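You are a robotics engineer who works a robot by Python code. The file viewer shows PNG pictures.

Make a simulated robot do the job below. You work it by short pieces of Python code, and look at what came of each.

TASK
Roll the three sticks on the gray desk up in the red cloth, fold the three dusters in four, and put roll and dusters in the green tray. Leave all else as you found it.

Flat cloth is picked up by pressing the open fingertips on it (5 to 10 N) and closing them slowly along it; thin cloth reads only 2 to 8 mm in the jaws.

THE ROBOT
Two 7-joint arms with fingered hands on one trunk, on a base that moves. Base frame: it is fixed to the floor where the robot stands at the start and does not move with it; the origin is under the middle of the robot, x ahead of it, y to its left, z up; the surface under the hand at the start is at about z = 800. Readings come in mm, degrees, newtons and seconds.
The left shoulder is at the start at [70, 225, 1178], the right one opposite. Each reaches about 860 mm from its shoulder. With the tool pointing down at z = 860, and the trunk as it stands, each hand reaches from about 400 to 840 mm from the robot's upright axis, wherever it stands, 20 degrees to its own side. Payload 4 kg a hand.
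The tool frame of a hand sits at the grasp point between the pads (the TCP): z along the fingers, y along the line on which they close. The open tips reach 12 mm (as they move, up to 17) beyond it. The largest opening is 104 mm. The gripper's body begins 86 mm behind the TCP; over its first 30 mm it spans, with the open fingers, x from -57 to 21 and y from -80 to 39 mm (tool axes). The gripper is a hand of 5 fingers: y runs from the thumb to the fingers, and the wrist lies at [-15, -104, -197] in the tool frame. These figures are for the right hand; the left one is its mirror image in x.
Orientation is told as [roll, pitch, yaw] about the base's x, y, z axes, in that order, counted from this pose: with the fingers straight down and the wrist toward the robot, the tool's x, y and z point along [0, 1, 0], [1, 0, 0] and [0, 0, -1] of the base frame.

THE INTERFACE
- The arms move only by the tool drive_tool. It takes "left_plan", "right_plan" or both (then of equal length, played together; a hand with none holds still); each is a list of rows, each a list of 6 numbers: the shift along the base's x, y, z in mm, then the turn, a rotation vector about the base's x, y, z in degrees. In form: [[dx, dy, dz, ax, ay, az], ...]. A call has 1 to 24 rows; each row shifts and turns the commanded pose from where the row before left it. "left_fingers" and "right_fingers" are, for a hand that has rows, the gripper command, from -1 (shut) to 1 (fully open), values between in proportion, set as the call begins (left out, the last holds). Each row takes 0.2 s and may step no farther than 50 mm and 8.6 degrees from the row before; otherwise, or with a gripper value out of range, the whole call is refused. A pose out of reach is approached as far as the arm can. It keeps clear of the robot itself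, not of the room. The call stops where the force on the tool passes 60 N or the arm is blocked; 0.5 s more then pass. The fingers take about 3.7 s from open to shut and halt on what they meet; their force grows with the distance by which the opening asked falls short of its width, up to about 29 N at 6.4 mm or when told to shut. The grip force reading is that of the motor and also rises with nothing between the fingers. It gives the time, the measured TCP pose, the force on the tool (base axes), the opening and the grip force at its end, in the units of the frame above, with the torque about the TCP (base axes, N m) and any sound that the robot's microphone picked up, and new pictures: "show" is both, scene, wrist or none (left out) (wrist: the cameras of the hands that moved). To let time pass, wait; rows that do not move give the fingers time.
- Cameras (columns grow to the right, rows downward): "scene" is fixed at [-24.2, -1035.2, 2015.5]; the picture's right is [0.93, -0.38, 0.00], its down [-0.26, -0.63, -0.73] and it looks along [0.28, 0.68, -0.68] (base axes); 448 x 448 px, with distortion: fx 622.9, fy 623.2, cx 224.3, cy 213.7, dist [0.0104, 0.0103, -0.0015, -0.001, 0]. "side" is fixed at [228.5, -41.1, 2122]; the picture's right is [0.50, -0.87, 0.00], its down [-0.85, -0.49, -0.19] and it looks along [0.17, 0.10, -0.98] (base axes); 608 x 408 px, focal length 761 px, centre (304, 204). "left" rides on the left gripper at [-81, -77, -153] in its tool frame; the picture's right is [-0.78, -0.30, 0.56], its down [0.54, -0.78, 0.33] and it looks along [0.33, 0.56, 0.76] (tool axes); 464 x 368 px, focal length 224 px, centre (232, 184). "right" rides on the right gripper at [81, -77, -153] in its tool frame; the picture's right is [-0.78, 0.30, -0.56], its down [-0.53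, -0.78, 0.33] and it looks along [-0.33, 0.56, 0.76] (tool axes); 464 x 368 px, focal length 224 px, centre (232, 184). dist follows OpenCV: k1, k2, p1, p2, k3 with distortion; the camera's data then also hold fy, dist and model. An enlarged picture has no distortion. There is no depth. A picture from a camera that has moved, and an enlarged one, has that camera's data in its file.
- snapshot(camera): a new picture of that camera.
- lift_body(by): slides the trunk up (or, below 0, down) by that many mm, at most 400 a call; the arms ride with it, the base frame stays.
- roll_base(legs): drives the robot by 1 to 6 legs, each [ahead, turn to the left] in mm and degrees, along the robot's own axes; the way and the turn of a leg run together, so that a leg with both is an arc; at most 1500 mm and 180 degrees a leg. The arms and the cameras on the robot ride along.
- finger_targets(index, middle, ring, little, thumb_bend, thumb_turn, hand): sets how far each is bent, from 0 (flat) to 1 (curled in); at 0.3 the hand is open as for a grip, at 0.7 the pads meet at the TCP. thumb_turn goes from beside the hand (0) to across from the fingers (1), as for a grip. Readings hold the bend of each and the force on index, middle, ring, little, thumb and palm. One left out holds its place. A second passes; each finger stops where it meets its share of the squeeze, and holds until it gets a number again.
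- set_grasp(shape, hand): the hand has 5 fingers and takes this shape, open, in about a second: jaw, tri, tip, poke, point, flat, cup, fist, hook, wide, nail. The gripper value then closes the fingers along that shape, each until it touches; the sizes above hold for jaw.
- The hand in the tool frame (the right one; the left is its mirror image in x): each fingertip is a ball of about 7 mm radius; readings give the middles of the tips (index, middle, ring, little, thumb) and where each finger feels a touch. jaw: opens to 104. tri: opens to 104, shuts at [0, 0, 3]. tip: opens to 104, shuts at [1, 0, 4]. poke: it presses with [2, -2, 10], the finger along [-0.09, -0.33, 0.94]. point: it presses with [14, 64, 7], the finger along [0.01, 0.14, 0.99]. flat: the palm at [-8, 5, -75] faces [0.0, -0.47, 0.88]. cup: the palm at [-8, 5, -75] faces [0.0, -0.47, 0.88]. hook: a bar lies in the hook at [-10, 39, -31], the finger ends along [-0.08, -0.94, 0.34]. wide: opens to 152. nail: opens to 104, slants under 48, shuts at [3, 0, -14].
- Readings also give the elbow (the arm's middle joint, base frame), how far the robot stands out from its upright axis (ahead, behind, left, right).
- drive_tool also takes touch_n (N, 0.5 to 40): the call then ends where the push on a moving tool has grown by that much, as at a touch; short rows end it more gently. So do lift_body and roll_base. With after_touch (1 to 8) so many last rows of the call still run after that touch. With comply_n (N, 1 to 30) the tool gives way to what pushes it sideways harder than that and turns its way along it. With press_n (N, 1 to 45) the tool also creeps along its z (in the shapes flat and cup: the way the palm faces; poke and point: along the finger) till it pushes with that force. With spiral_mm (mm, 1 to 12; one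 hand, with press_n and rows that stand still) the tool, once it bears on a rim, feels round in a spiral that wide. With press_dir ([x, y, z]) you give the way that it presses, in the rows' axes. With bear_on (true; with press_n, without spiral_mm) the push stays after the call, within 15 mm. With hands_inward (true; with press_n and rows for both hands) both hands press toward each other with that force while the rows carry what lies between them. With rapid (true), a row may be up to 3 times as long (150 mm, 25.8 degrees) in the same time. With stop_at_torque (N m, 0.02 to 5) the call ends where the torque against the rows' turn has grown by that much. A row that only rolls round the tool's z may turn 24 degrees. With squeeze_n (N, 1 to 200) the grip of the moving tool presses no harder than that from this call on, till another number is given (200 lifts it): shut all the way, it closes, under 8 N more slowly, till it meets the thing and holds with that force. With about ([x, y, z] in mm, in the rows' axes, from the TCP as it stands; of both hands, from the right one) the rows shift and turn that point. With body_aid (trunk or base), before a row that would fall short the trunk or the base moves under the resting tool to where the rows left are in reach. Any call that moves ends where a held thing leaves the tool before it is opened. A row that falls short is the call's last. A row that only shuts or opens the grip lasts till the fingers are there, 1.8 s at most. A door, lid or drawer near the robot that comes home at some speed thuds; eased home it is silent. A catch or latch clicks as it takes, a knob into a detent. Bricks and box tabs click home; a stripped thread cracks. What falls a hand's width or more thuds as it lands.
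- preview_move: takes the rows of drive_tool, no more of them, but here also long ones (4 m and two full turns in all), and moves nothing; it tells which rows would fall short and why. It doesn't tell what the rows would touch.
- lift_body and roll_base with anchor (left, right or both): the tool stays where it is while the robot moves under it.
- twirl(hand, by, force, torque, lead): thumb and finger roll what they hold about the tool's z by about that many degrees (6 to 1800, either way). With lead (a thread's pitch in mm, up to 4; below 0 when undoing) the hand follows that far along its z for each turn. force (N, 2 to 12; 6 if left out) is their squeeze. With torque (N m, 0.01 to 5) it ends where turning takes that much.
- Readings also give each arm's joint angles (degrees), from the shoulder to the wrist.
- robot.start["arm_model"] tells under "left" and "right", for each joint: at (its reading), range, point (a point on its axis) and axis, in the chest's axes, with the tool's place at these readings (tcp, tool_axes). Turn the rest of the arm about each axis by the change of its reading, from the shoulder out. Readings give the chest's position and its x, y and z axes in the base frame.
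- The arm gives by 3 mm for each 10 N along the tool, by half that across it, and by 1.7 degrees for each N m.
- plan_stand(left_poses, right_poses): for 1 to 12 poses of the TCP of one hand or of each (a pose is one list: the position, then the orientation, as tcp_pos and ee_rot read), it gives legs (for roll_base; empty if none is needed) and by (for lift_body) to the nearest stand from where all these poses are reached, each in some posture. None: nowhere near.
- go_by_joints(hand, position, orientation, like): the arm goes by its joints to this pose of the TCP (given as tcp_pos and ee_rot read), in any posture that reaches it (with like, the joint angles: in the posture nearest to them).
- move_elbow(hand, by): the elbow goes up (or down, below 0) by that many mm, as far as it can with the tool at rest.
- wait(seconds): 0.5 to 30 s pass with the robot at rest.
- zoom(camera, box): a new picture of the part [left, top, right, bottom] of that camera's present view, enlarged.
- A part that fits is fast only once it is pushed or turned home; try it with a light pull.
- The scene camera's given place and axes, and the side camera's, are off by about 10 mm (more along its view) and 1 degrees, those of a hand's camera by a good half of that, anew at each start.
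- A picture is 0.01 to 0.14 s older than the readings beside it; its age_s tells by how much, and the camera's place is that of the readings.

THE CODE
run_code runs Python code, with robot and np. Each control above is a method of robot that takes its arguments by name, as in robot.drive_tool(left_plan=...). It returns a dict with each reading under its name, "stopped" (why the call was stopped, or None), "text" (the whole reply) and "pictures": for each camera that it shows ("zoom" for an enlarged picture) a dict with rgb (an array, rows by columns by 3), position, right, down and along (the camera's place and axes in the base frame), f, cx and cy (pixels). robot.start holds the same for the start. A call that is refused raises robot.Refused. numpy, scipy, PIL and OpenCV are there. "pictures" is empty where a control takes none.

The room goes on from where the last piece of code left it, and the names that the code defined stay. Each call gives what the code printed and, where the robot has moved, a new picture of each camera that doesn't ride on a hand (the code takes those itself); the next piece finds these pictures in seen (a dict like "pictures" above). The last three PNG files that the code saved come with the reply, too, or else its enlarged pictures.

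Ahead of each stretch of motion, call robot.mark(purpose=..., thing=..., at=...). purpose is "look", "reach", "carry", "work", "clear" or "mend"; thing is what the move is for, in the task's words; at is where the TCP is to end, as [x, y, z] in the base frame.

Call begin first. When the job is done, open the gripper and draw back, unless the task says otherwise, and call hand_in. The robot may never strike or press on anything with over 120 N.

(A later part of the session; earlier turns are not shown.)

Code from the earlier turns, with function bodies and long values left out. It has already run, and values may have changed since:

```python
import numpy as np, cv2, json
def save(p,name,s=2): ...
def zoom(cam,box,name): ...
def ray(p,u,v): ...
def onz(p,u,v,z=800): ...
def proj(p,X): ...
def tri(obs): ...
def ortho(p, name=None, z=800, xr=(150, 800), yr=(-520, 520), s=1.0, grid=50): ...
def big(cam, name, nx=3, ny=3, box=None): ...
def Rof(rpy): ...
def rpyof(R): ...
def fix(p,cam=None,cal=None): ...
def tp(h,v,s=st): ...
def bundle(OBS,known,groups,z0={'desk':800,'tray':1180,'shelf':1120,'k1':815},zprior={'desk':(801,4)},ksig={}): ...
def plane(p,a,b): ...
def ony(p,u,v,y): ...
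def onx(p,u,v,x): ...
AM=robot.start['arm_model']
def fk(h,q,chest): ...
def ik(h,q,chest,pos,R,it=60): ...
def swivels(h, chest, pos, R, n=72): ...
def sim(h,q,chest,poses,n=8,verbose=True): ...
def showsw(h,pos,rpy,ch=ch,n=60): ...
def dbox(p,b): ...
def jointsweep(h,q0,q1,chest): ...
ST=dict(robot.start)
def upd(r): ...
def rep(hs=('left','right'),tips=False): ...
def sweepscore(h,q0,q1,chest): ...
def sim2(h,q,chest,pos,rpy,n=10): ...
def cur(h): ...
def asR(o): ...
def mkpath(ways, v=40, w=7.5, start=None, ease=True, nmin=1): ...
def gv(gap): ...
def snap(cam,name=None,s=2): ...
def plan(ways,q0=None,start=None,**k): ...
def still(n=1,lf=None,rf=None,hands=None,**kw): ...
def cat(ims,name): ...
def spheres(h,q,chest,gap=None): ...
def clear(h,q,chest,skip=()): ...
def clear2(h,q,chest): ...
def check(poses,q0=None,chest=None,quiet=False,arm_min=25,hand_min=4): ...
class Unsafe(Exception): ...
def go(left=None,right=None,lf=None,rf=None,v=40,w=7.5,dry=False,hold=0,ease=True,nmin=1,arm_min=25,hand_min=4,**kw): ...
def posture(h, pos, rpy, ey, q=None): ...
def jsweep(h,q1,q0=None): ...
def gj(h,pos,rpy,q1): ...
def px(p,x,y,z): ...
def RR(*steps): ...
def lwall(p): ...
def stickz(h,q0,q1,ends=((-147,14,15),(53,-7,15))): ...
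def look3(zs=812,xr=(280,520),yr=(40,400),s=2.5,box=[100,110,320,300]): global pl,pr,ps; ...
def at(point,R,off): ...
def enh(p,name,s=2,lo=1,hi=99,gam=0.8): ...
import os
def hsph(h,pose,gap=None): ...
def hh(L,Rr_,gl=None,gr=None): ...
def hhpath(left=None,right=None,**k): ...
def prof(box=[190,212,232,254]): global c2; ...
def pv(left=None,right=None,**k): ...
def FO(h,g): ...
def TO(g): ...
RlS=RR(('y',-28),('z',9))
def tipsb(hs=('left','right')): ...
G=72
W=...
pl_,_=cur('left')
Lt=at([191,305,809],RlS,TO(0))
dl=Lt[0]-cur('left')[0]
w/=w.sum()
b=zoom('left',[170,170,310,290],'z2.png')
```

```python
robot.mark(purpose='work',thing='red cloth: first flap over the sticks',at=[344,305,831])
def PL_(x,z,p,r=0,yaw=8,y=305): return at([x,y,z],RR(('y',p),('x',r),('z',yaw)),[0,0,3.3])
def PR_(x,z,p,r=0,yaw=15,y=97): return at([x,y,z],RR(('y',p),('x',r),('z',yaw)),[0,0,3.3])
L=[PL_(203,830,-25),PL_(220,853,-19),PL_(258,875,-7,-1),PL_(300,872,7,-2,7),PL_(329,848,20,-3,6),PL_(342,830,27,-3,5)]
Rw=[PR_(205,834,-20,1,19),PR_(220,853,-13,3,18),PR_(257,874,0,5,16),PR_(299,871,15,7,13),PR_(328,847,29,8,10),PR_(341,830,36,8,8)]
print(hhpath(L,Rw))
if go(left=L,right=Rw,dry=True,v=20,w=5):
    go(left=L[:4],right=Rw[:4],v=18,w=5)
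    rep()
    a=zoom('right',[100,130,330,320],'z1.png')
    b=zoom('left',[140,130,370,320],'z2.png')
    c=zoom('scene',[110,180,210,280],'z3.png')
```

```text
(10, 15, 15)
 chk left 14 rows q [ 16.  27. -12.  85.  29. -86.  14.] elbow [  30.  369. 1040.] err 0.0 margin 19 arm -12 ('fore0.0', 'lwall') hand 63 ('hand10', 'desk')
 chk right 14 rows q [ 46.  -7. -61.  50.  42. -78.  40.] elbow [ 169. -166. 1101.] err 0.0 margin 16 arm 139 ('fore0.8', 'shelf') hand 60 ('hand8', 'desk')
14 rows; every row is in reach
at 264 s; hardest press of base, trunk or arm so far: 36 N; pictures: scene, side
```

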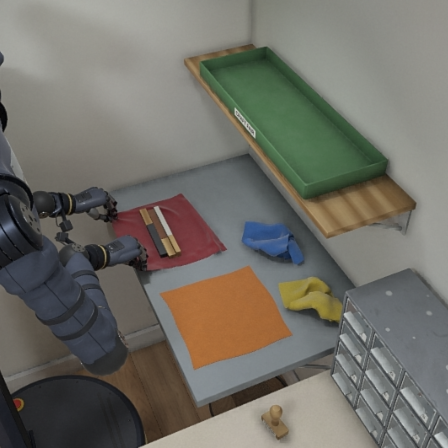

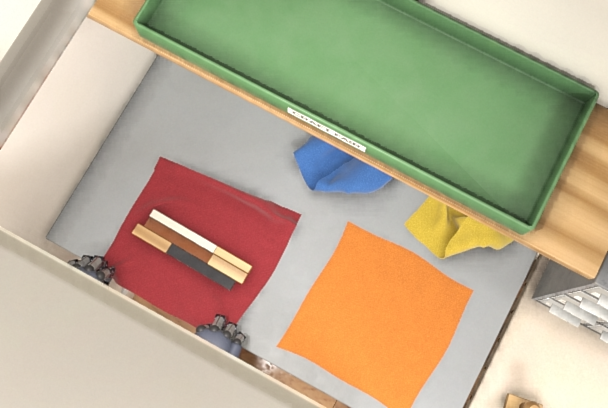

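```python
import io,contextlib
def evalp(L,Rw,**k):
    ways={h:W for h,W in (('left',L),('right',Rw)) if W is not None}
    rows,poses=mkpath(ways,**k); chest=np.array(ST['chest position']); out={}
    for h,Ls in poses.items():
        q=np.array(ST[h+'_joint angles'],float); ca=chd=(1e9,); ey=-1e9; rg=np.array(AM[h]['range']); mg=1e9; er=0
        for p,R in Ls:
            q,e=ik(h,q,chest,p,R,it=20); a_,b_=clear2(h,q,chest); ca=min(ca,a_); chd=min(chd,b_); er=max(er,e)
            ey=max(ey,fk(h,q,chest)[2][3][1]); mg=min(mg,(q-rg[:,0]).min(),(rg[:,1]-q).min())
        out[h]=(round(ca[0]),round(chd[0]),round(ey),round(mg),round(er,1))
    if L is not None and Rw is not None: out['hh']=min(hh(a_,b_) for a_,b_ in zip(poses['left'],poses['right']))
    return out
XZ=[(203,830),(220,853),(258,875),(300,872),(329,848),(342,830)]; T=[0.05,0.18,0.4,0.65,0.87,1]
for pl1,rl1,yl1,pr1,rr1,yr1 in [(20,0,15,38,14,8),(20,3,12,38,18,8),(15,0,15,38,12,8),(22,0,20,40,16,8),(18,0,12,40,14,15)]:
    L=[PL_(x,z,-28+(pl1+28)*t,rl1*t,9+(yl1-9)*min(1,t*1.5)) for (x,z),t in zip(XZ,T)]
    Rw=[PR_(x,z+(4 if t<0.1 else 0),-22+(pr1+22)*min(1,t*1.15),rr1*min(1,t*1.6),19+(yr1-19)*t*t) for (x,z),t in zip(XZ,T)]
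    print((pl1,rl1,yl1,pr1,rr1,yr1),evalp(L,Rw,v=20,w=5))
```

```text
(20, 0, 15, 38, 14, 8) {'left': (42, 63, 332, 19, np.float64(0.0)), 'right': (133, 52, -177, 18, np.float64(0.0)), 'hh': (11, 15, 15)}
(20, 3, 12, 38, 18, 8) {'left': (34, 63, 340, 19, np.float64(0.0)), 'right': (134, 49, -190, 20, np.float64(0.0)), 'hh': (13, 15, 15)}
(15, 0, 15, 38, 12, 8) {'left': (46, 63, 328, 19, np.float64(0.0)), 'right': (133, 54, -171, 17, np.float64(0.0)), 'hh': (10, 15, 15)}
(22, 0, 20, 40, 16, 8) {'left': (66, 61, 307, 18, np.float64(0.0)), 'right': (128, 48, -175, 17, np.float64(0.0)), 'hh': (11, 15, 15)}
(18, 0, 12, 40, 14, 15) {'left': (27, 63, 347, 19, np.float64(0.0)), 'right': (122, 50, -156, 14, np.float64(0.0)), 'hh': (12, 15, 15)}
at 264 s; hardest press of base, trunk or arm so far: 36 N; pictures: none, as the robot has not moved
```

```python
pl1,rl1,yl1,pr1,rr1,yr1=(20,0,17,38,15,8)
L=[PL_(x,z,-28+(pl1+28)*t,rl1*t,9+(yl1-9)*min(1,t*1.5)) for (x,z),t in zip(XZ,T)]
Rw=[PR_(x,z+(4 if t<0.1 else 0),-22+(pr1+22)*min(1,t*1.15),rr1*min(1,t*1.6),19+(yr1-19)*t*t) for (x,z),t in zip(XZ,T)]
print([hh(a_,b_) for a_,b_ in zip(L,Rw)])
go(left=L[:5],right=Rw[:5],v=18,w=5)
rep()
a=zoom('right',[60,100,330,320],'z1.png')
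b=zoom('left',[140,100,410,320],'z2.png')
c=zoom('scene',[120,180,220,280],'z3.png')
```

```text
[(12, 15, 15), (11, 15, 15), (16, 15, 15), (27, 15, 15), (29, 15, 15), (27, 15, 15)]
t 271.8 stopped None chest [-141.4, 0.1, 1318.8]
left [330.0, 304.8, 851.3] [0.1, 13.5, 16.9] F [-0.3, 0.2, -0.7] gap 0.0 grip 14.1 ff [0.0, 0.1, 0.0, 0.1, 0.0, 0.0] 
   q [3.7, 16.7, -0.7, 102.3, 8.9, -83.3, 20.6] elbow [-31.0, 320.0, 1005.0] clear 55 ('fore0.0', 'lwall')
right [330.9, 96.8, 850.9] [18.6, 36.9, 22.1] F [2.1, -0.1, 0.0] gap 0.0 grip 14.0 ff [0.0, 0.0, 0.0, 0.1, 0.0, 0.0] 
   q [47.9, -2.4, -64.7, 55.5, 54.0, -76.2, 37.5] elbow [178.0, -193.0, 1105.0] clear 104 ('hand14', 'shelf')
z1.png (368, 464, 3) 375.3 293.9 140.5
z2.png (368, 464, 3) 375.3 160.1 140.5
z3.png (448, 448, 3) 2791.8 467.2 150.9
at 272 s; hardest press of base, trunk or arm so far: 36 N; pictures: scene, side, z1.png.png, z2.png.png, z3.png.png
```

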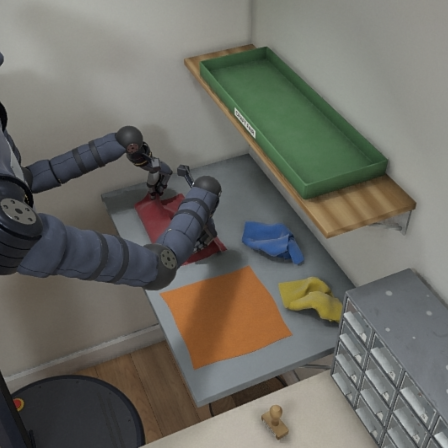

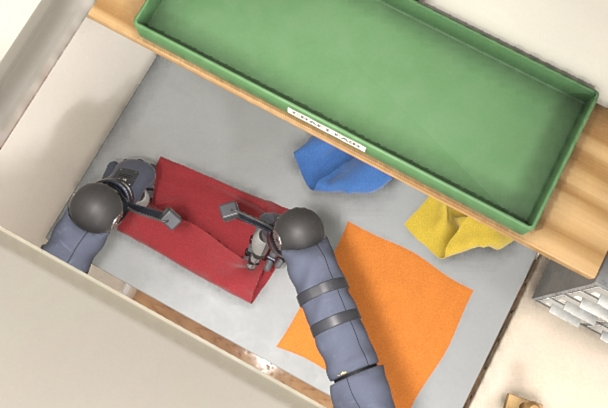

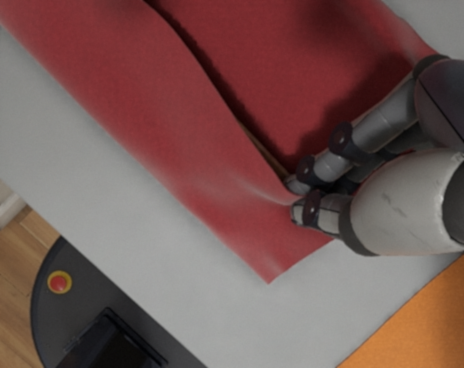

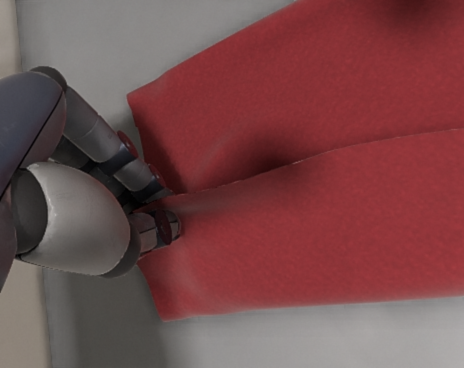

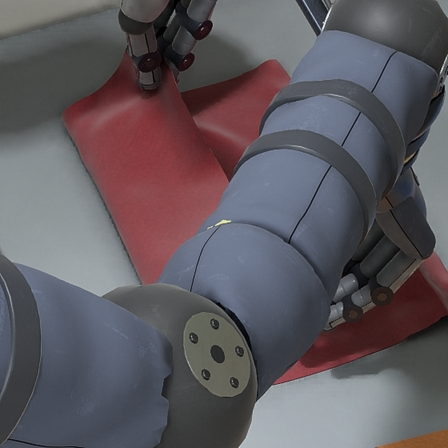

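```python
go(left=[PL_(343,831,22,0,18)],right=[PR_(342,830,39,15,8)],v=9,w=4)
rep(); tipsb()
ps=big('side',None,1,1,box=[70,110,320,340]); ortho(fix(ps),'o1.png',z=810,xr=(220,490),yr=(40,400),s=2.5)
a=zoom('right',[100,130,330,320],'z1.png')
b=zoom('left',[140,130,370,320],'z2.png')
```

```text
t 273.2 stopped None chest [-141.4, 0.1, 1319.3]
left [343.8, 305.6, 833.7] [0.3, 22.0, 18.1] F [0.7, 0.6, 0.8] gap 0.0 grip 14.0 ff [0.0, 0.1, 0.0, 0.0, 0.0, 0.0] 
   q [11.3, 16.1, -1.6, 90.9, 11.1, -87.6, 19.4] elbow [10.0, 316.0, 1012.0] clear 59 ('fore0.0', 'lwall')
right [344.2, 96.2, 831.6] [19.0, 37.2, 19.7] F [2.7, 0.3, 0.1] gap 0.0 grip 13.9 ff [0.0, 0.0, 0.0, 0.0, 0.0, 0.1] 
   q [51.2, -3.6, -71.4, 47.5, 61.3, -69.6, 37.2] elbow [188.0, -186.0, 1119.0] clear 112 ('hand14', 'shelf')
left [[346.5, 304.9, 828.4], [338.7, 316.7, 829.9], [335.6, 332.6, 834.1], [336.9, 347.8, 844.0], [334.1, 304.3, 834.6]]
right [[342.3, 105.1, 829.0], [346.4, 87.4, 822.2], [346.6, 69.0, 824.9], [359.4, 54.6, 829.0], [339.2, 94.3, 832.6]]
z1.png (368, 464, 3) 434.6 264.9 104.6
z2.png (368, 464, 3) 434.6 187.5 104.6
at 276 s; hardest press of base, trunk or arm so far: 36 N; pictures: scene, side, o1.png, z1.png.png, z2.png.png
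```

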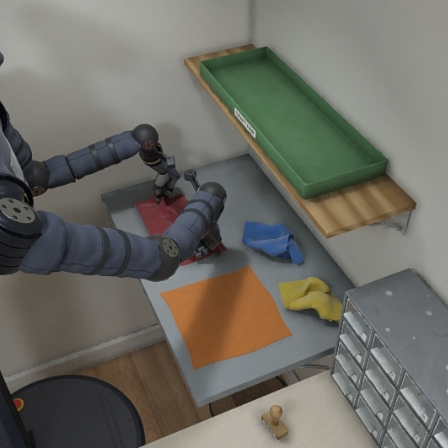

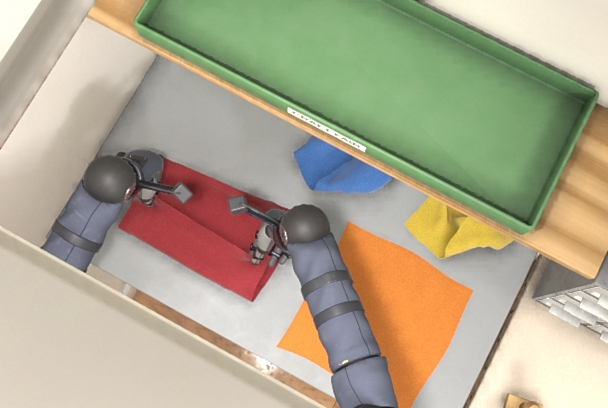

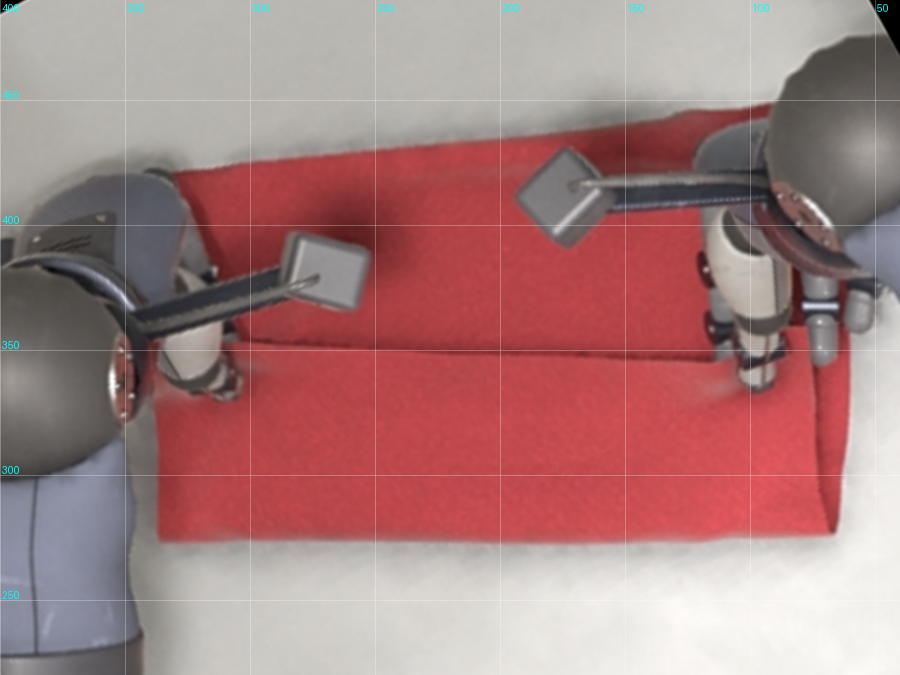

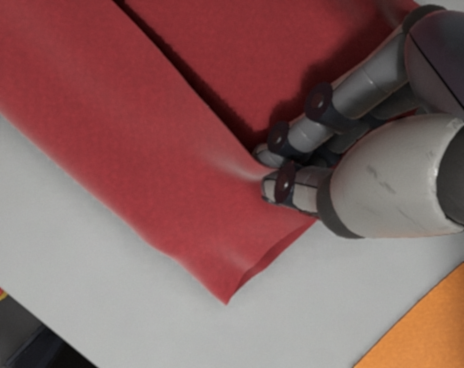

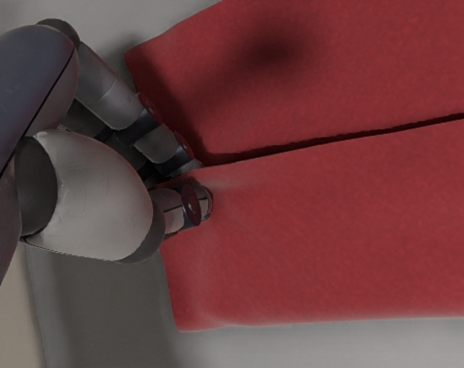

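```python
robot.mark(purpose='clear',thing='red cloth: first flap',at=[400,305,865])
pl_,Rl_=cur('left'); pr_,Rr_=cur('right')
go(left=[(pl_+[8,0,3],Rl_)],right=[(pr_+[8,0,5],Rr_)],lf=gv(26),rf=gv(26),nmin=6,ease=False)
go(left=[(pl_+[26,0,14],RR(('y',20),('z',18))),([392,305,868],RR(('y',8),('z',15)))],right=[(pr_+[26,-2,16],RR(('y',35),('x',14),('z',9))),([400,88,872],RR(('y',14),('x',12),('z',18)))],v=18,w=6)
rep()
ps=big('side',None,2,2,box=[70,110,320,340]); ortho(fix(ps),'o1.png',z=806,xr=(220,490),yr=(40,400),s=2.5)
a=zoom('right',[20,60,330,320],'z1.png')
b=zoom('left',[140,60,450,320],'z2.png')
```

```text
t 280.6 stopped None chest [-141.4, 0.2, 1319.0]
left [391.9, 305.0, 868.4] [0.0, 8.0, 14.9] F [0.2, 0.2, -1.2] gap 25.1 grip 0.0 ff [0.0, 0.0, 0.0, 0.1, 0.0, 0.0] 
   q [11.5, 16.4, -2.8, 95.3, 7.9, -78.3, 18.9] elbow [11.0, 317.0, 1013.0] clear 58 ('fore0.0', 'lwall')
right [400.0, 87.8, 872.2] [12.5, 13.5, 21.3] F [1.1, -0.6, -0.3] gap 26.6 grip 0.0 ff [0.0, 0.0, 0.1, 0.1, 0.0, 0.1] 
   q [59.3, 7.2, -86.4, 67.9, 51.9, -54.0, 50.9] elbow [213.0, -247.0, 1152.0] clear 102 ('hand14', 'shelf')
z1.png (368, 464, 3) 317.6 312.7 175.5
z2.png (368, 464, 3) 317.6 142.8 175.5
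at 281 s; hardest press of base, trunk or arm so far: 36 N; pictures: scene, side, o1.png, z1.png.png, z2.png.png
```

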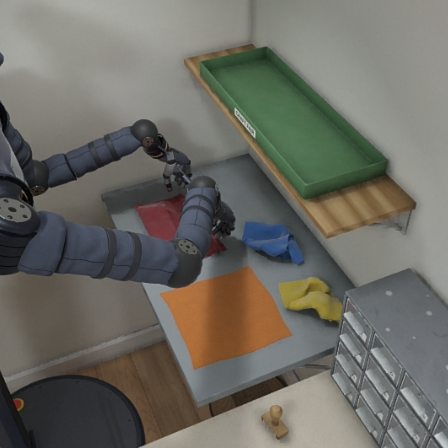

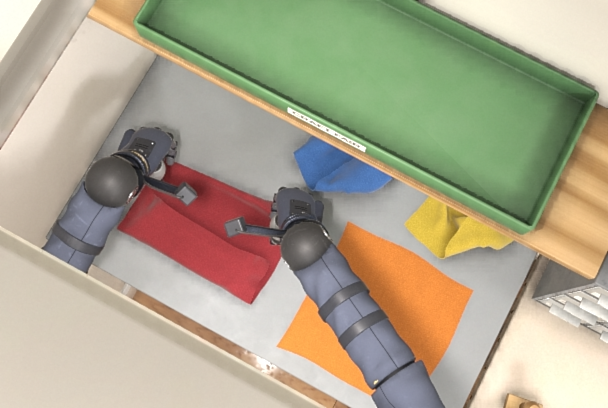

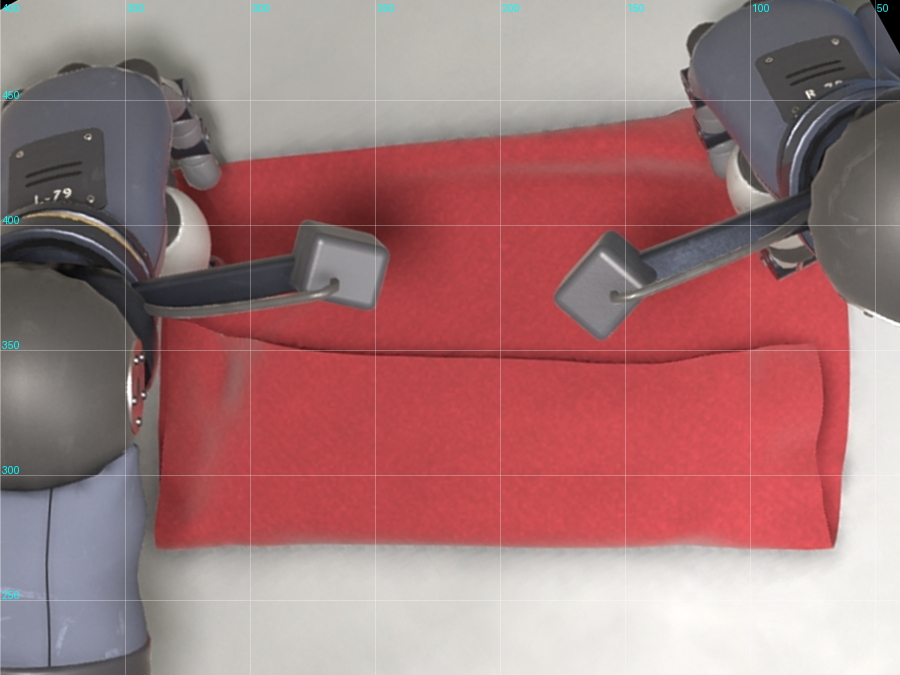

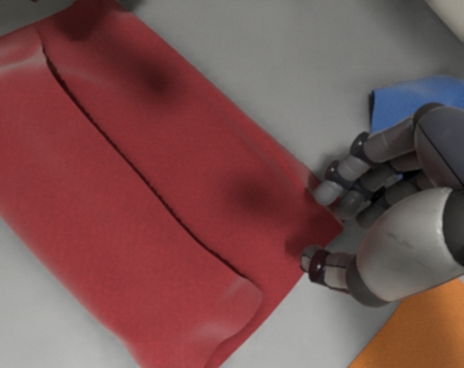

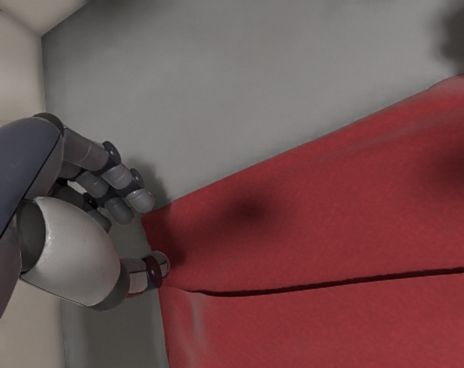

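```python
a=zoom('right',[60,40,260,220],'z1.png'); enh(a,'z1e',2,gam=1.0); os.remove('z1.png.png')
b=zoom('left',[215,90,464,290],'z2.png'); enh(b,'z2e',2,gam=1.0); os.remove('z2.png.png')
c=zoom('side',[150,140,290,234],'z3.png'); enh(c,'z3e',2,gam=1.0); os.remove('z3.png.png')
```

```text
z1.png (368, 464, 3) 458.7 379.2 294.4
z2.png (368, 464, 3) 412.9 37.1 173.0
z3.png (408, 608, 3) 3304.5 668.6 277.8
at 281 s; hardest press of base, trunk or arm so far: 36 N; pictures: z1e.png, z2e.png, z3e.png
```

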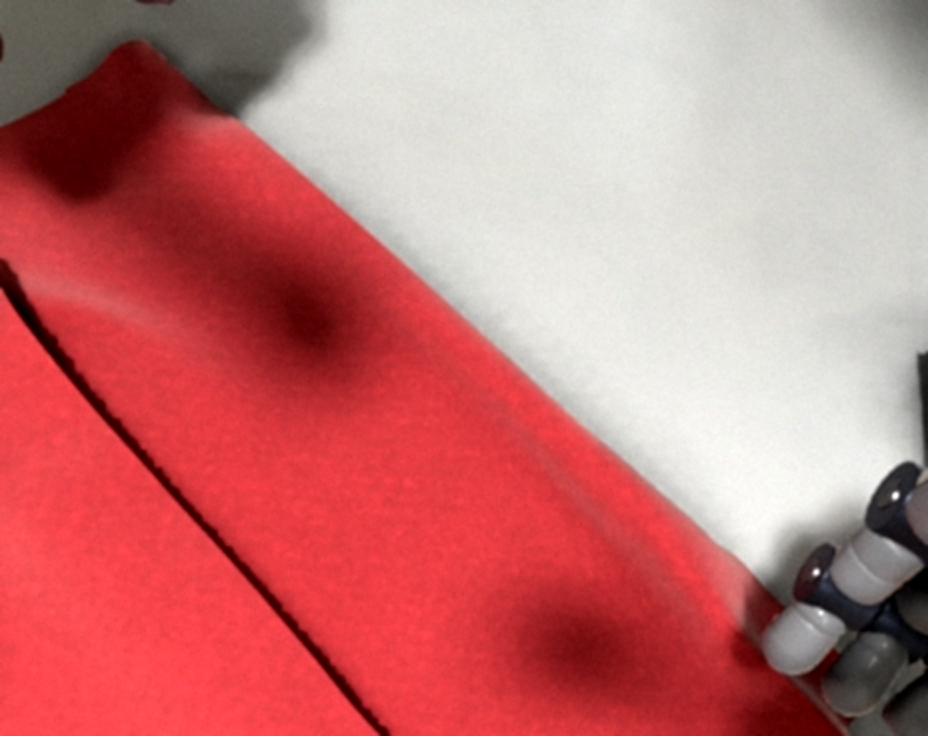

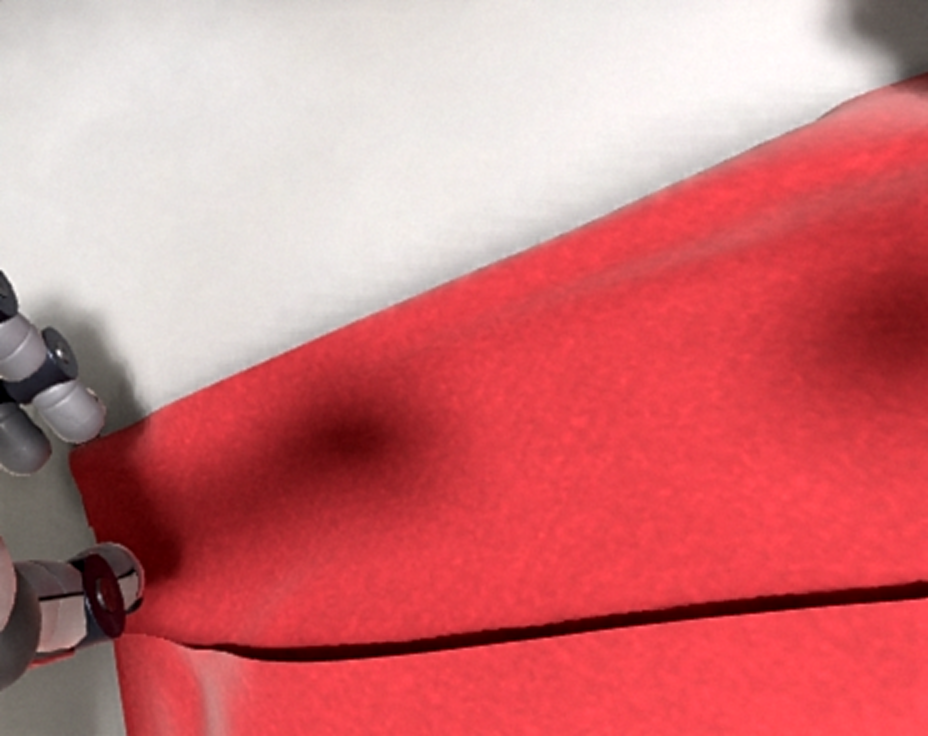

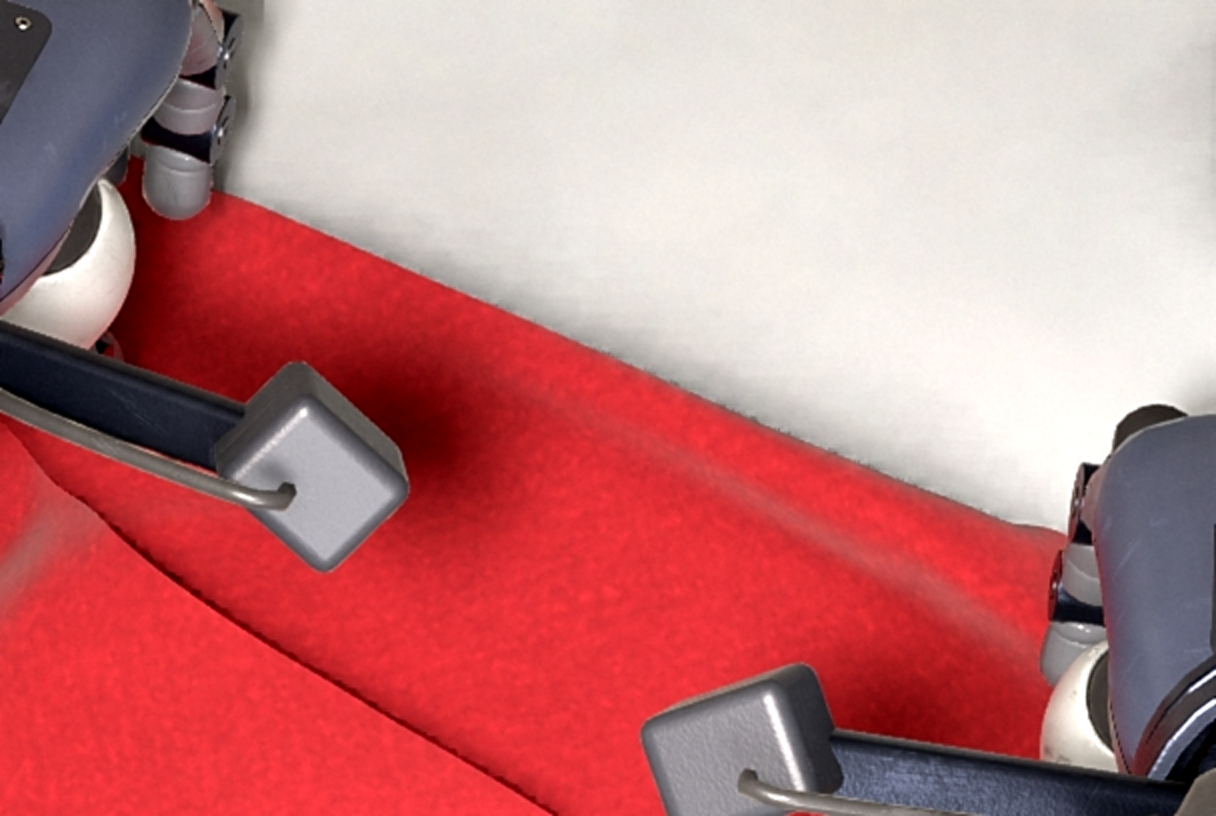

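```python
G=74
RlD=RR(('y',-3),('z',9)); RrD=RR(('y',-3),('x',3),('z',30))
L=[at([372,310,850],RR(('y',2),('z',12)),FO('l',G)),at([346,308,835],RlD,FO('l',G)),at([344,308,811],RlD,FO('l',G))]
Rw=[at([372,106,852],RR(('y',3),('x',8),('z',26)),FO('l',G)),at([344,110,835],RrD,FO('l',G)),at([342,110,811],RrD,FO('l',G))]
print([w_[0].round(0) for w_ in L],[w_[0].round(0) for w_ in Rw])
print(evalp(L,Rw),hh((L[-1][0]+[-48,0,0],RlD),(Rw[-1][0]+[-48,0,0],RrD)))
for T in (L[-1],Rw[-1]): print('thumb',(T[0]+T[1]@np.array(TO(G))).round(1))
```

```text
[array([329., 301., 856.]), array([302., 301., 837.]), array([300., 301., 813.])] [array([333.,  86., 858.]), array([306.,  88., 837.]), array([304.,  88., 813.])]
{'left': (46, 46, 327, 33, np.float64(0.0)), 'right': (145, 46, -263, 33, np.float64(0.0)), 'hh': (35, 15, 15)} (43, 15, 15)
thumb [256.6 294.2 807.8]
thumb [265.3  65.9 807.8]
at 281 s; hardest press of base, trunk or arm so far: 36 N; pictures: none, as the robot has not moved
```

```python
G=76
RlD=RR(('y',2),('z',10)); RrD=RR(('y',2),('x',2),('z',28))
L=[at([376,310,852],RR(('y',4),('z',12)),FO('l',G)),at([347,308,838],RlD,FO('l',G)),at([345,308,812],RlD,FO('l',G))]
Rw=[at([376,106,854],RR(('y',5),('x',8),('z',25)),FO('l',G)),at([345,110,838],RrD,FO('l',G)),at([343,110,812],RrD,FO('l',G))]
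for T in (L[-1],Rw[-1]): print('thumb',(T[0]+T[1]@np.array(TO(G))).round(1))
robot.mark(purpose='mend',thing='red cloth: unroll the tucked far hem',at=[253,300,813])
go(left=L,right=Rw,lf=gv(G),rf=gv(G),v=12,w=4)
r=still(3,hands=['left','right'],press_n=5,press_dir=[0,0,-1]); rep()
w=np.array([0.5,1,1,1,1,1,1,0.5]); w/=w.sum()
r=upd(robot.drive_tool(left_plan=[[-48*k,0,0,0,0,0] for k in w],right_plan=[[-48*k,0,0,0,0,0] for k in w],press_n=5,press_dir=[0,0,-1]))
rep(); tipsb()
ps=big('side',None,2,2,box=[70,110,320,340]); ortho(fix(ps),'o1.png',z=804,xr=(190,470),yr=(40,400),s=2.5)
c=zoom('scene',[140,185,230,275],'z3.png')
```

```text
thumb [256.  292.3 816.6]
thumb [263.3  67.4 816.6]
{'left_mean force': [-0.06, -1.61, 1.32], 'right_mean force': [0.42, 1.63, 1.81], 'hardest press of base, trunk or arm so far': '36 N', 'stops so far': 1}
t 284.4 stopped None chest [-141.7, 0.1, 1319.2]
left [300.7, 300.3, 814.7] [-0.2, 2.0, 10.1] F [-0.4, -1.6, 2.1] gap 77.4 grip 0.1 ff [0.0, 0.1, 0.1, 0.0, 0.0, 0.1] 
   q [-10.2, 17.4, -0.8, 106.5, 7.0, -61.8, 17.9] elbow [-107.0, 323.0, 1006.0] clear 50 ('fore0.0', 'lwall')
right [303.8, 89.1, 814.7] [2.0, 2.1, 27.7] F [0.5, 1.5, 2.4] gap 76.2 grip 0.0 ff [0.0, 0.0, 0.1, 0.0, 0.0, 0.0] 
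   q [49.9, 10.9, -96.9, 86.2, 17.5, -57.0, 70.0] elbow [177.0, -268.0, 1106.0] clear 248 ('fore0.5', 'shelf')
t 286.5 stopped None chest [-141.9, -0.2, 1319.1]
left [253.7, 300.4, 813.9] [-0.2, 1.4, 10.1] F [2.4, 0.9, 4.6] gap 76.3 grip 0.0 ff [0.1, 0.0, 0.0, 0.0, 0.0, 0.0] 
   q [-19.3, 17.5, 1.1, 113.1, 6.3, -59.0, 18.7] elbow [-156.0, 325.0, 1015.9] clear 49 ('fore0.0', 'lwall')
right [256.8, 88.8, 813.7] [1.9, 1.4, 27.6] F [4.3, 0.7, 4.9] gap 76.5 grip 0.0 ff [0.0, 1.1, 0.0, 0.0, 0.0, 0.0] 
   q [45.7, 12.4, -97.7, 93.6, 10.6, -62.7, 73.9] elbow [160.0, -277.0, 1089.0] clear 274 ('fore0.0', 'shelf')
left [[298.6, 302.1, 808.5], [294.5, 318.5, 808.6], [294.6, 335.6, 812.7], [289.6, 350.1, 825.1], [208.2, 292.5, 811.9]]
right [[293.7, 115.5, 808.5], [302.2, 99.6, 808.5], [308.5, 86.1, 812.1], [319.0, 71.9, 825.0], [215.7, 66.9, 812.5]]
z3.png (448, 448, 3) 3100.0 419.4 142.8
at 287 s; hardest press of base, trunk or arm so far: 36 N; pictures: scene, side, o1.png, z3.png.png
```

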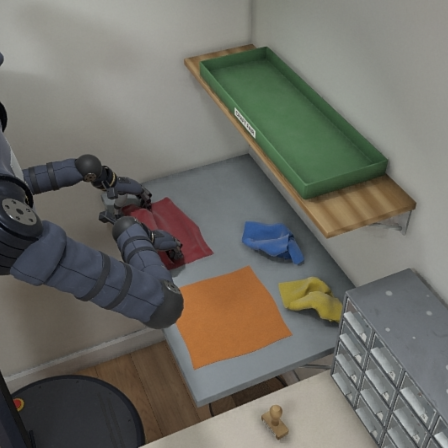

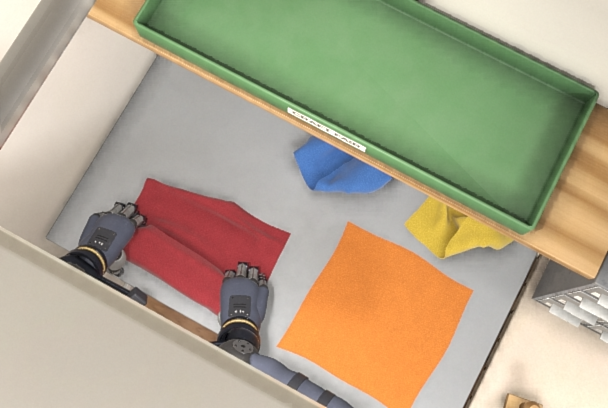

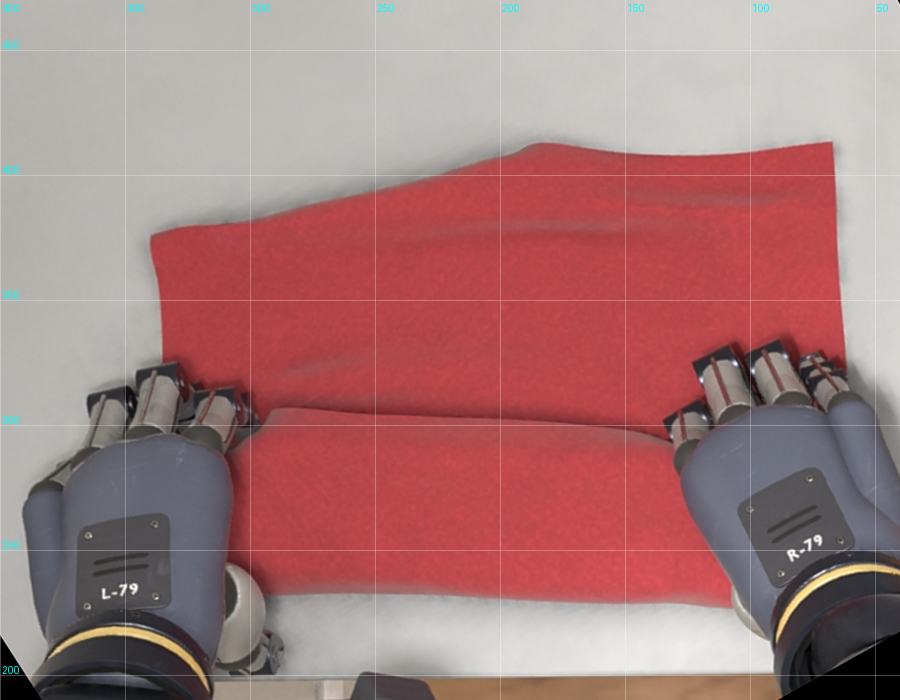

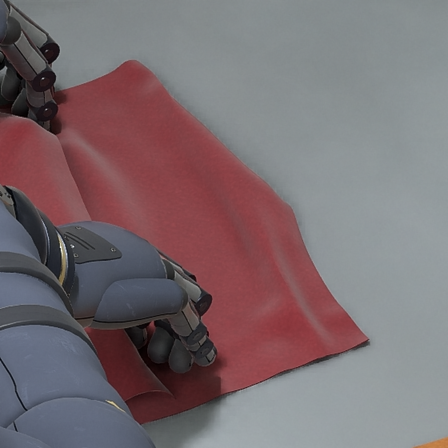

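```python
w=np.array([0.6,1,1,1,0.6]); w/=w.sum()
r=upd(robot.drive_tool(left_plan=[[-26*k,0,0,0,0,0] for k in w],right_plan=[[-20*k,0,0,0,0,0] for k in w],press_n=5,press_dir=[0,0,-1]))
rep(); tipsb()
ps=big('side',None,2,2,box=[70,110,320,340]); ortho(fix(ps),'o1.png',z=804,xr=(190,470),yr=(40,400),s=2.5)
c=zoom('scene',[135,185,225,275],'z3.png')
```

```text
t 288.1 stopped None chest [-142.1, -0.6, 1319.2]
left [227.5, 300.0, 814.2] [-0.1, 1.3, 10.0] F [3.8, 0.1, 5.3] gap 78.5 grip 0.0 ff [0.1, 0.0, 0.0, 0.0, 0.0, 0.0] 
   q [-24.3, 17.4, 2.1, 116.4, 5.9, -57.5, 19.0] elbow [-182.0, 324.0, 1024.0] clear 49 ('fore0.0', 'lwall')
right [236.4, 88.5, 813.7] [1.9, 1.5, 27.6] F [3.8, -0.5, 6.9] gap 75.8 grip 0.0 ff [0.1, 1.9, 0.1, 0.0, 0.1, 0.0] 
   q [44.0, 12.7, -98.2, 96.3, 8.3, -65.2, 75.1] elbow [153.0, -279.0, 1083.0] clear 283 ('fore0.0', 'shelf')
left [[272.4, 301.6, 808.9], [270.6, 319.4, 808.8], [268.5, 335.2, 813.1], [263.5, 349.6, 825.5], [182.0, 292.2, 812.1]]
right [[273.3, 115.2, 808.4], [280.2, 99.8, 808.2], [288.1, 85.8, 812.1], [298.6, 71.7, 824.9], [195.3, 66.6, 812.6]]
z3.png (448, 448, 3) 3100.0 444.3 142.8
at 288 s; hardest press of base, trunk or arm so far: 36 N; pictures: scene, side, o1.png, z3.png.png
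```

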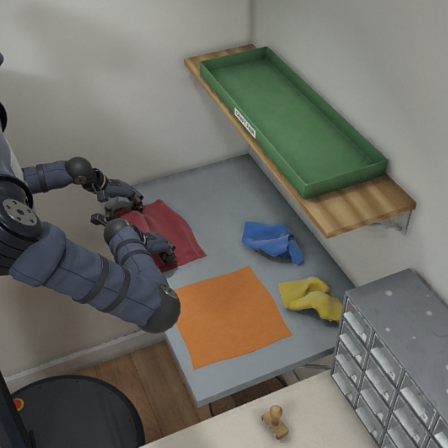

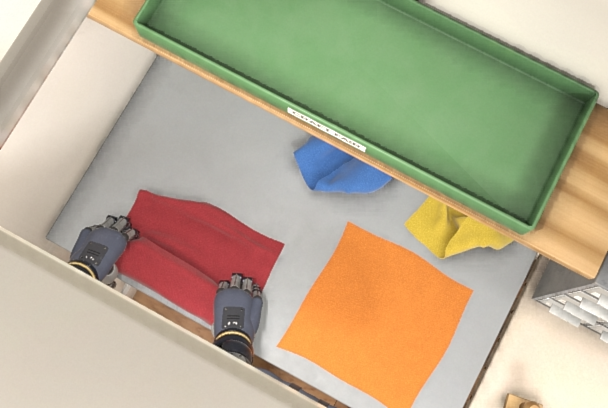

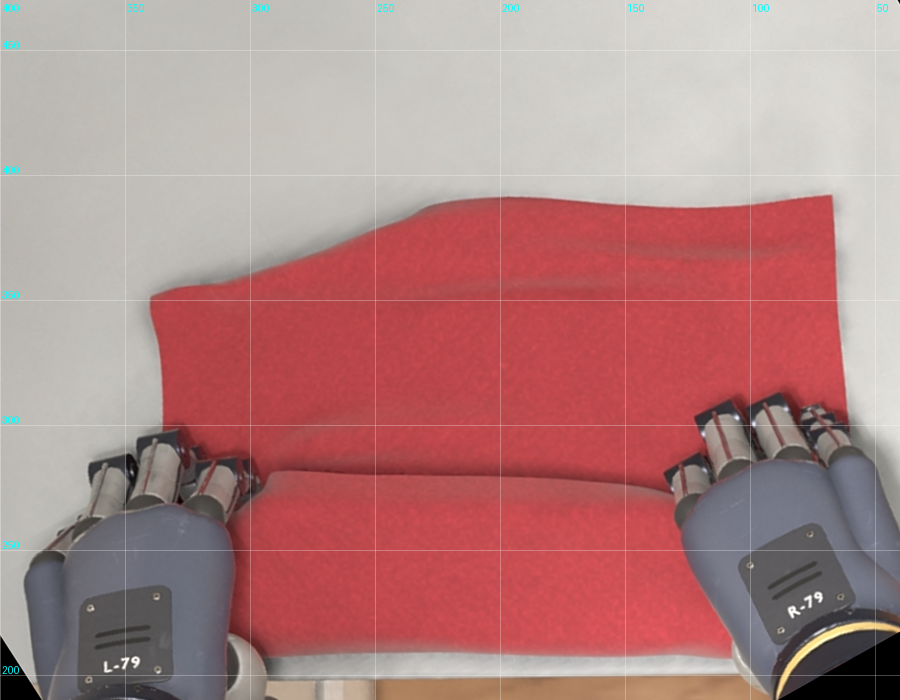

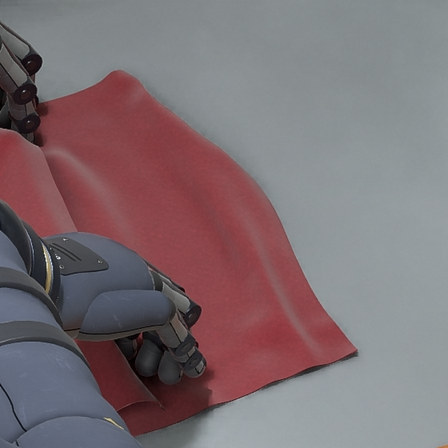

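```python
RlE=RR(('y',15),('z',16))
r=upd(robot.drive_tool(left_plan=[[1,0,8,0,0,0]],right_plan=[[1,0,5,0,0,0]]))
L=[at([285,308,832],RR(('y',7),('z',13)),FO('l',77)),at([322,300,826],RlE,FO('l',77)),at([329,298,811],RlE,FO('l',77))]
print('thumb',(L[-1][0]+RlE@np.array(TO(77))).round(1),evalp(L,None),hhpath(L,None),hh((L[-1][0]+[-40,0,0],RlE),cur('right')))
```

```text
thumb [244.4 273.7 836. ] {'left': (46, 70, 327, 25, np.float64(0.0))} (41, 15, 15) (76, 15, 15)
at 289 s; hardest press of base, trunk or arm so far: 36 N; pictures: scene, side
```

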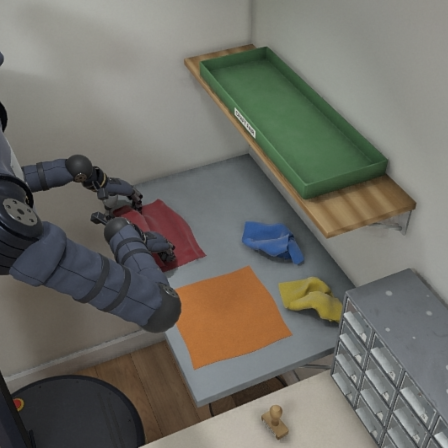

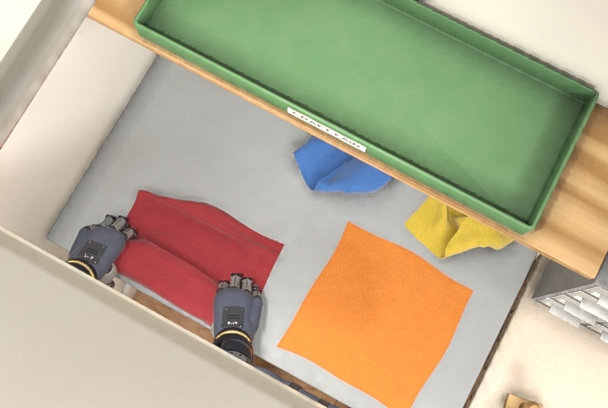

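```python
go(left=L,v=16,w=5)
r=still(3,hands=['left'],press_n=4.5,press_dir=[0,0,-1])
w=np.array([0.6,1,1,1,1,0.6]); w/=w.sum()
r=upd(robot.drive_tool(left_plan=[[-38*k,0,0,0,0,0] for k in w],press_n=4.5,press_dir=[0,0,-1]))
rep(('left',)); tipsb(('left',))
ps=big('side',None,2,2,box=[70,110,320,340]); ortho(fix(ps),'o1.png',z=804,xr=(190,470),yr=(40,400),s=2.5)
c=zoom('scene',[120,175,210,265],'z3.png')
```

```text
{'left_mean force': [-0.68, -0.69, 1.94], 'right_mean force': [1.61, 0.01, 0.1], 'hardest press of base, trunk or arm so far': '36 N', 'stops so far': 1}
t 293.4 stopped None chest [-141.9, -0.2, 1319.1]
left [252.9, 285.3, 823.1] [0.0, 13.9, 15.8] F [2.7, -1.3, 4.1] gap 78.0 grip 0.0 ff [0.1, 0.0, 0.0, 0.0, 0.0, 0.0] 
   q [-10.6, 15.6, -0.4, 111.8, 6.9, -78.8, 22.2] elbow [-110.0, 314.0, 1003.0] clear 60 ('fore0.0', 'lwall')
left [[296.8, 292.1, 808.4], [290.6, 308.0, 807.8], [288.8, 324.1, 811.9], [287.6, 338.6, 824.8], [209.1, 273.1, 831.2]]
z3.png (448, 448, 3) 3102.9 519.2 192.5
at 293 s; hardest press of base, trunk or arm so far: 36 N; pictures: scene, side, o1.png, z3.png.png
```

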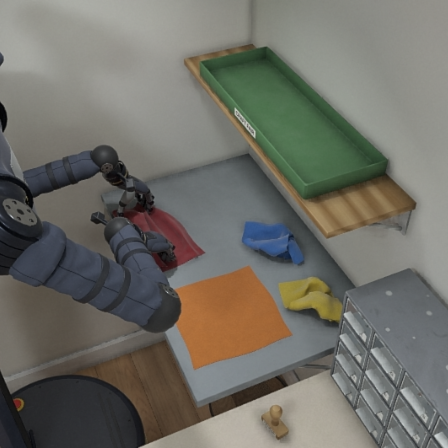

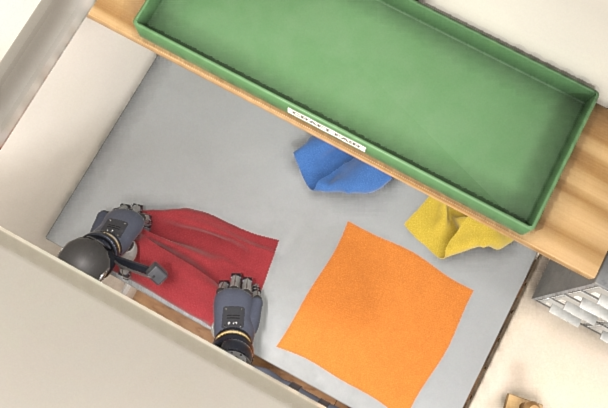

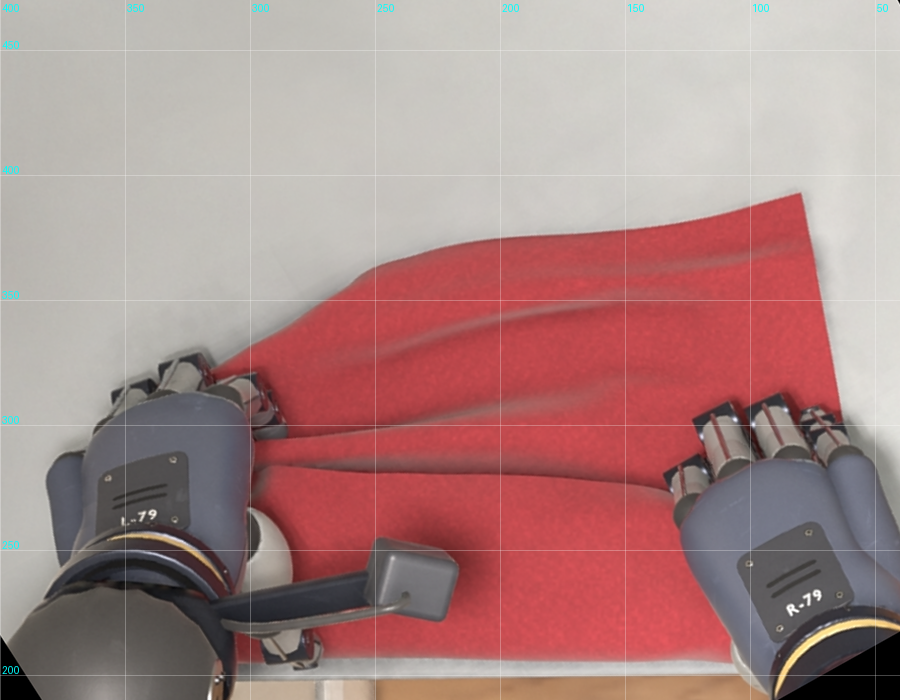

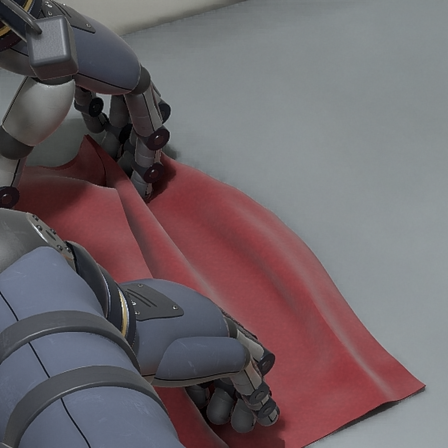

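```python
r=upd(robot.drive_tool(left_plan=[[42*k,0,0,0,0,0] for k in w],press_n=4.5,press_dir=[0,0,-1]))
r=upd(robot.drive_tool(left_plan=[[0,0,12,0,0,0],[0,0,22,0,0,0]],right_plan=[[0,0,14,0,0,0],[0,0,22,0,0,0]]))
rep()
ps=big('side',None,2,2,box=[70,110,320,340]); ortho(fix(ps),'o1.png',z=804,xr=(190,470),yr=(40,400),s=2.5)
c=zoom('scene',[120,175,210,265],'z3.png')
b=zoom('left',[190,110,464,330],'z2.png')
```

```text
t 296.1 stopped None chest [-141.6, -0.1, 1319.1]
left [292.1, 285.2, 854.4] [0.0, 14.8, 15.9] F [0.6, -0.6, -0.8] gap 77.2 grip 0.1 ff [0.1, 0.1, 0.1, 0.0, 0.1, 0.1] 
   q [-1.9, 15.8, -1.0, 109.6, 8.2, -86.1, 21.5] elbow [-62.1, 314.0, 1001.0] clear 60 ('fore0.0', 'lwall')
right [236.3, 88.1, 852.1] [2.0, 2.1, 27.6] F [1.5, 0.4, -0.1] gap 75.8 grip 0.1 ff [0.1, 0.0, 0.1, 0.0, 0.0, 0.0] 
   q [46.3, 13.7, -95.7, 102.4, 12.4, -70.5, 73.1] elbow [162.0, -284.0, 1093.0] clear 271 ('fore0.0', 'shelf')
z3.png (448, 448, 3) 3102.9 519.2 192.5
z2.png (368, 464, 3) 375.3 75.9 123.8
at 296 s; hardest press of base, trunk or arm so far: 36 N; pictures: scene, side, o1.png, z3.png.png, z2.png.png
```

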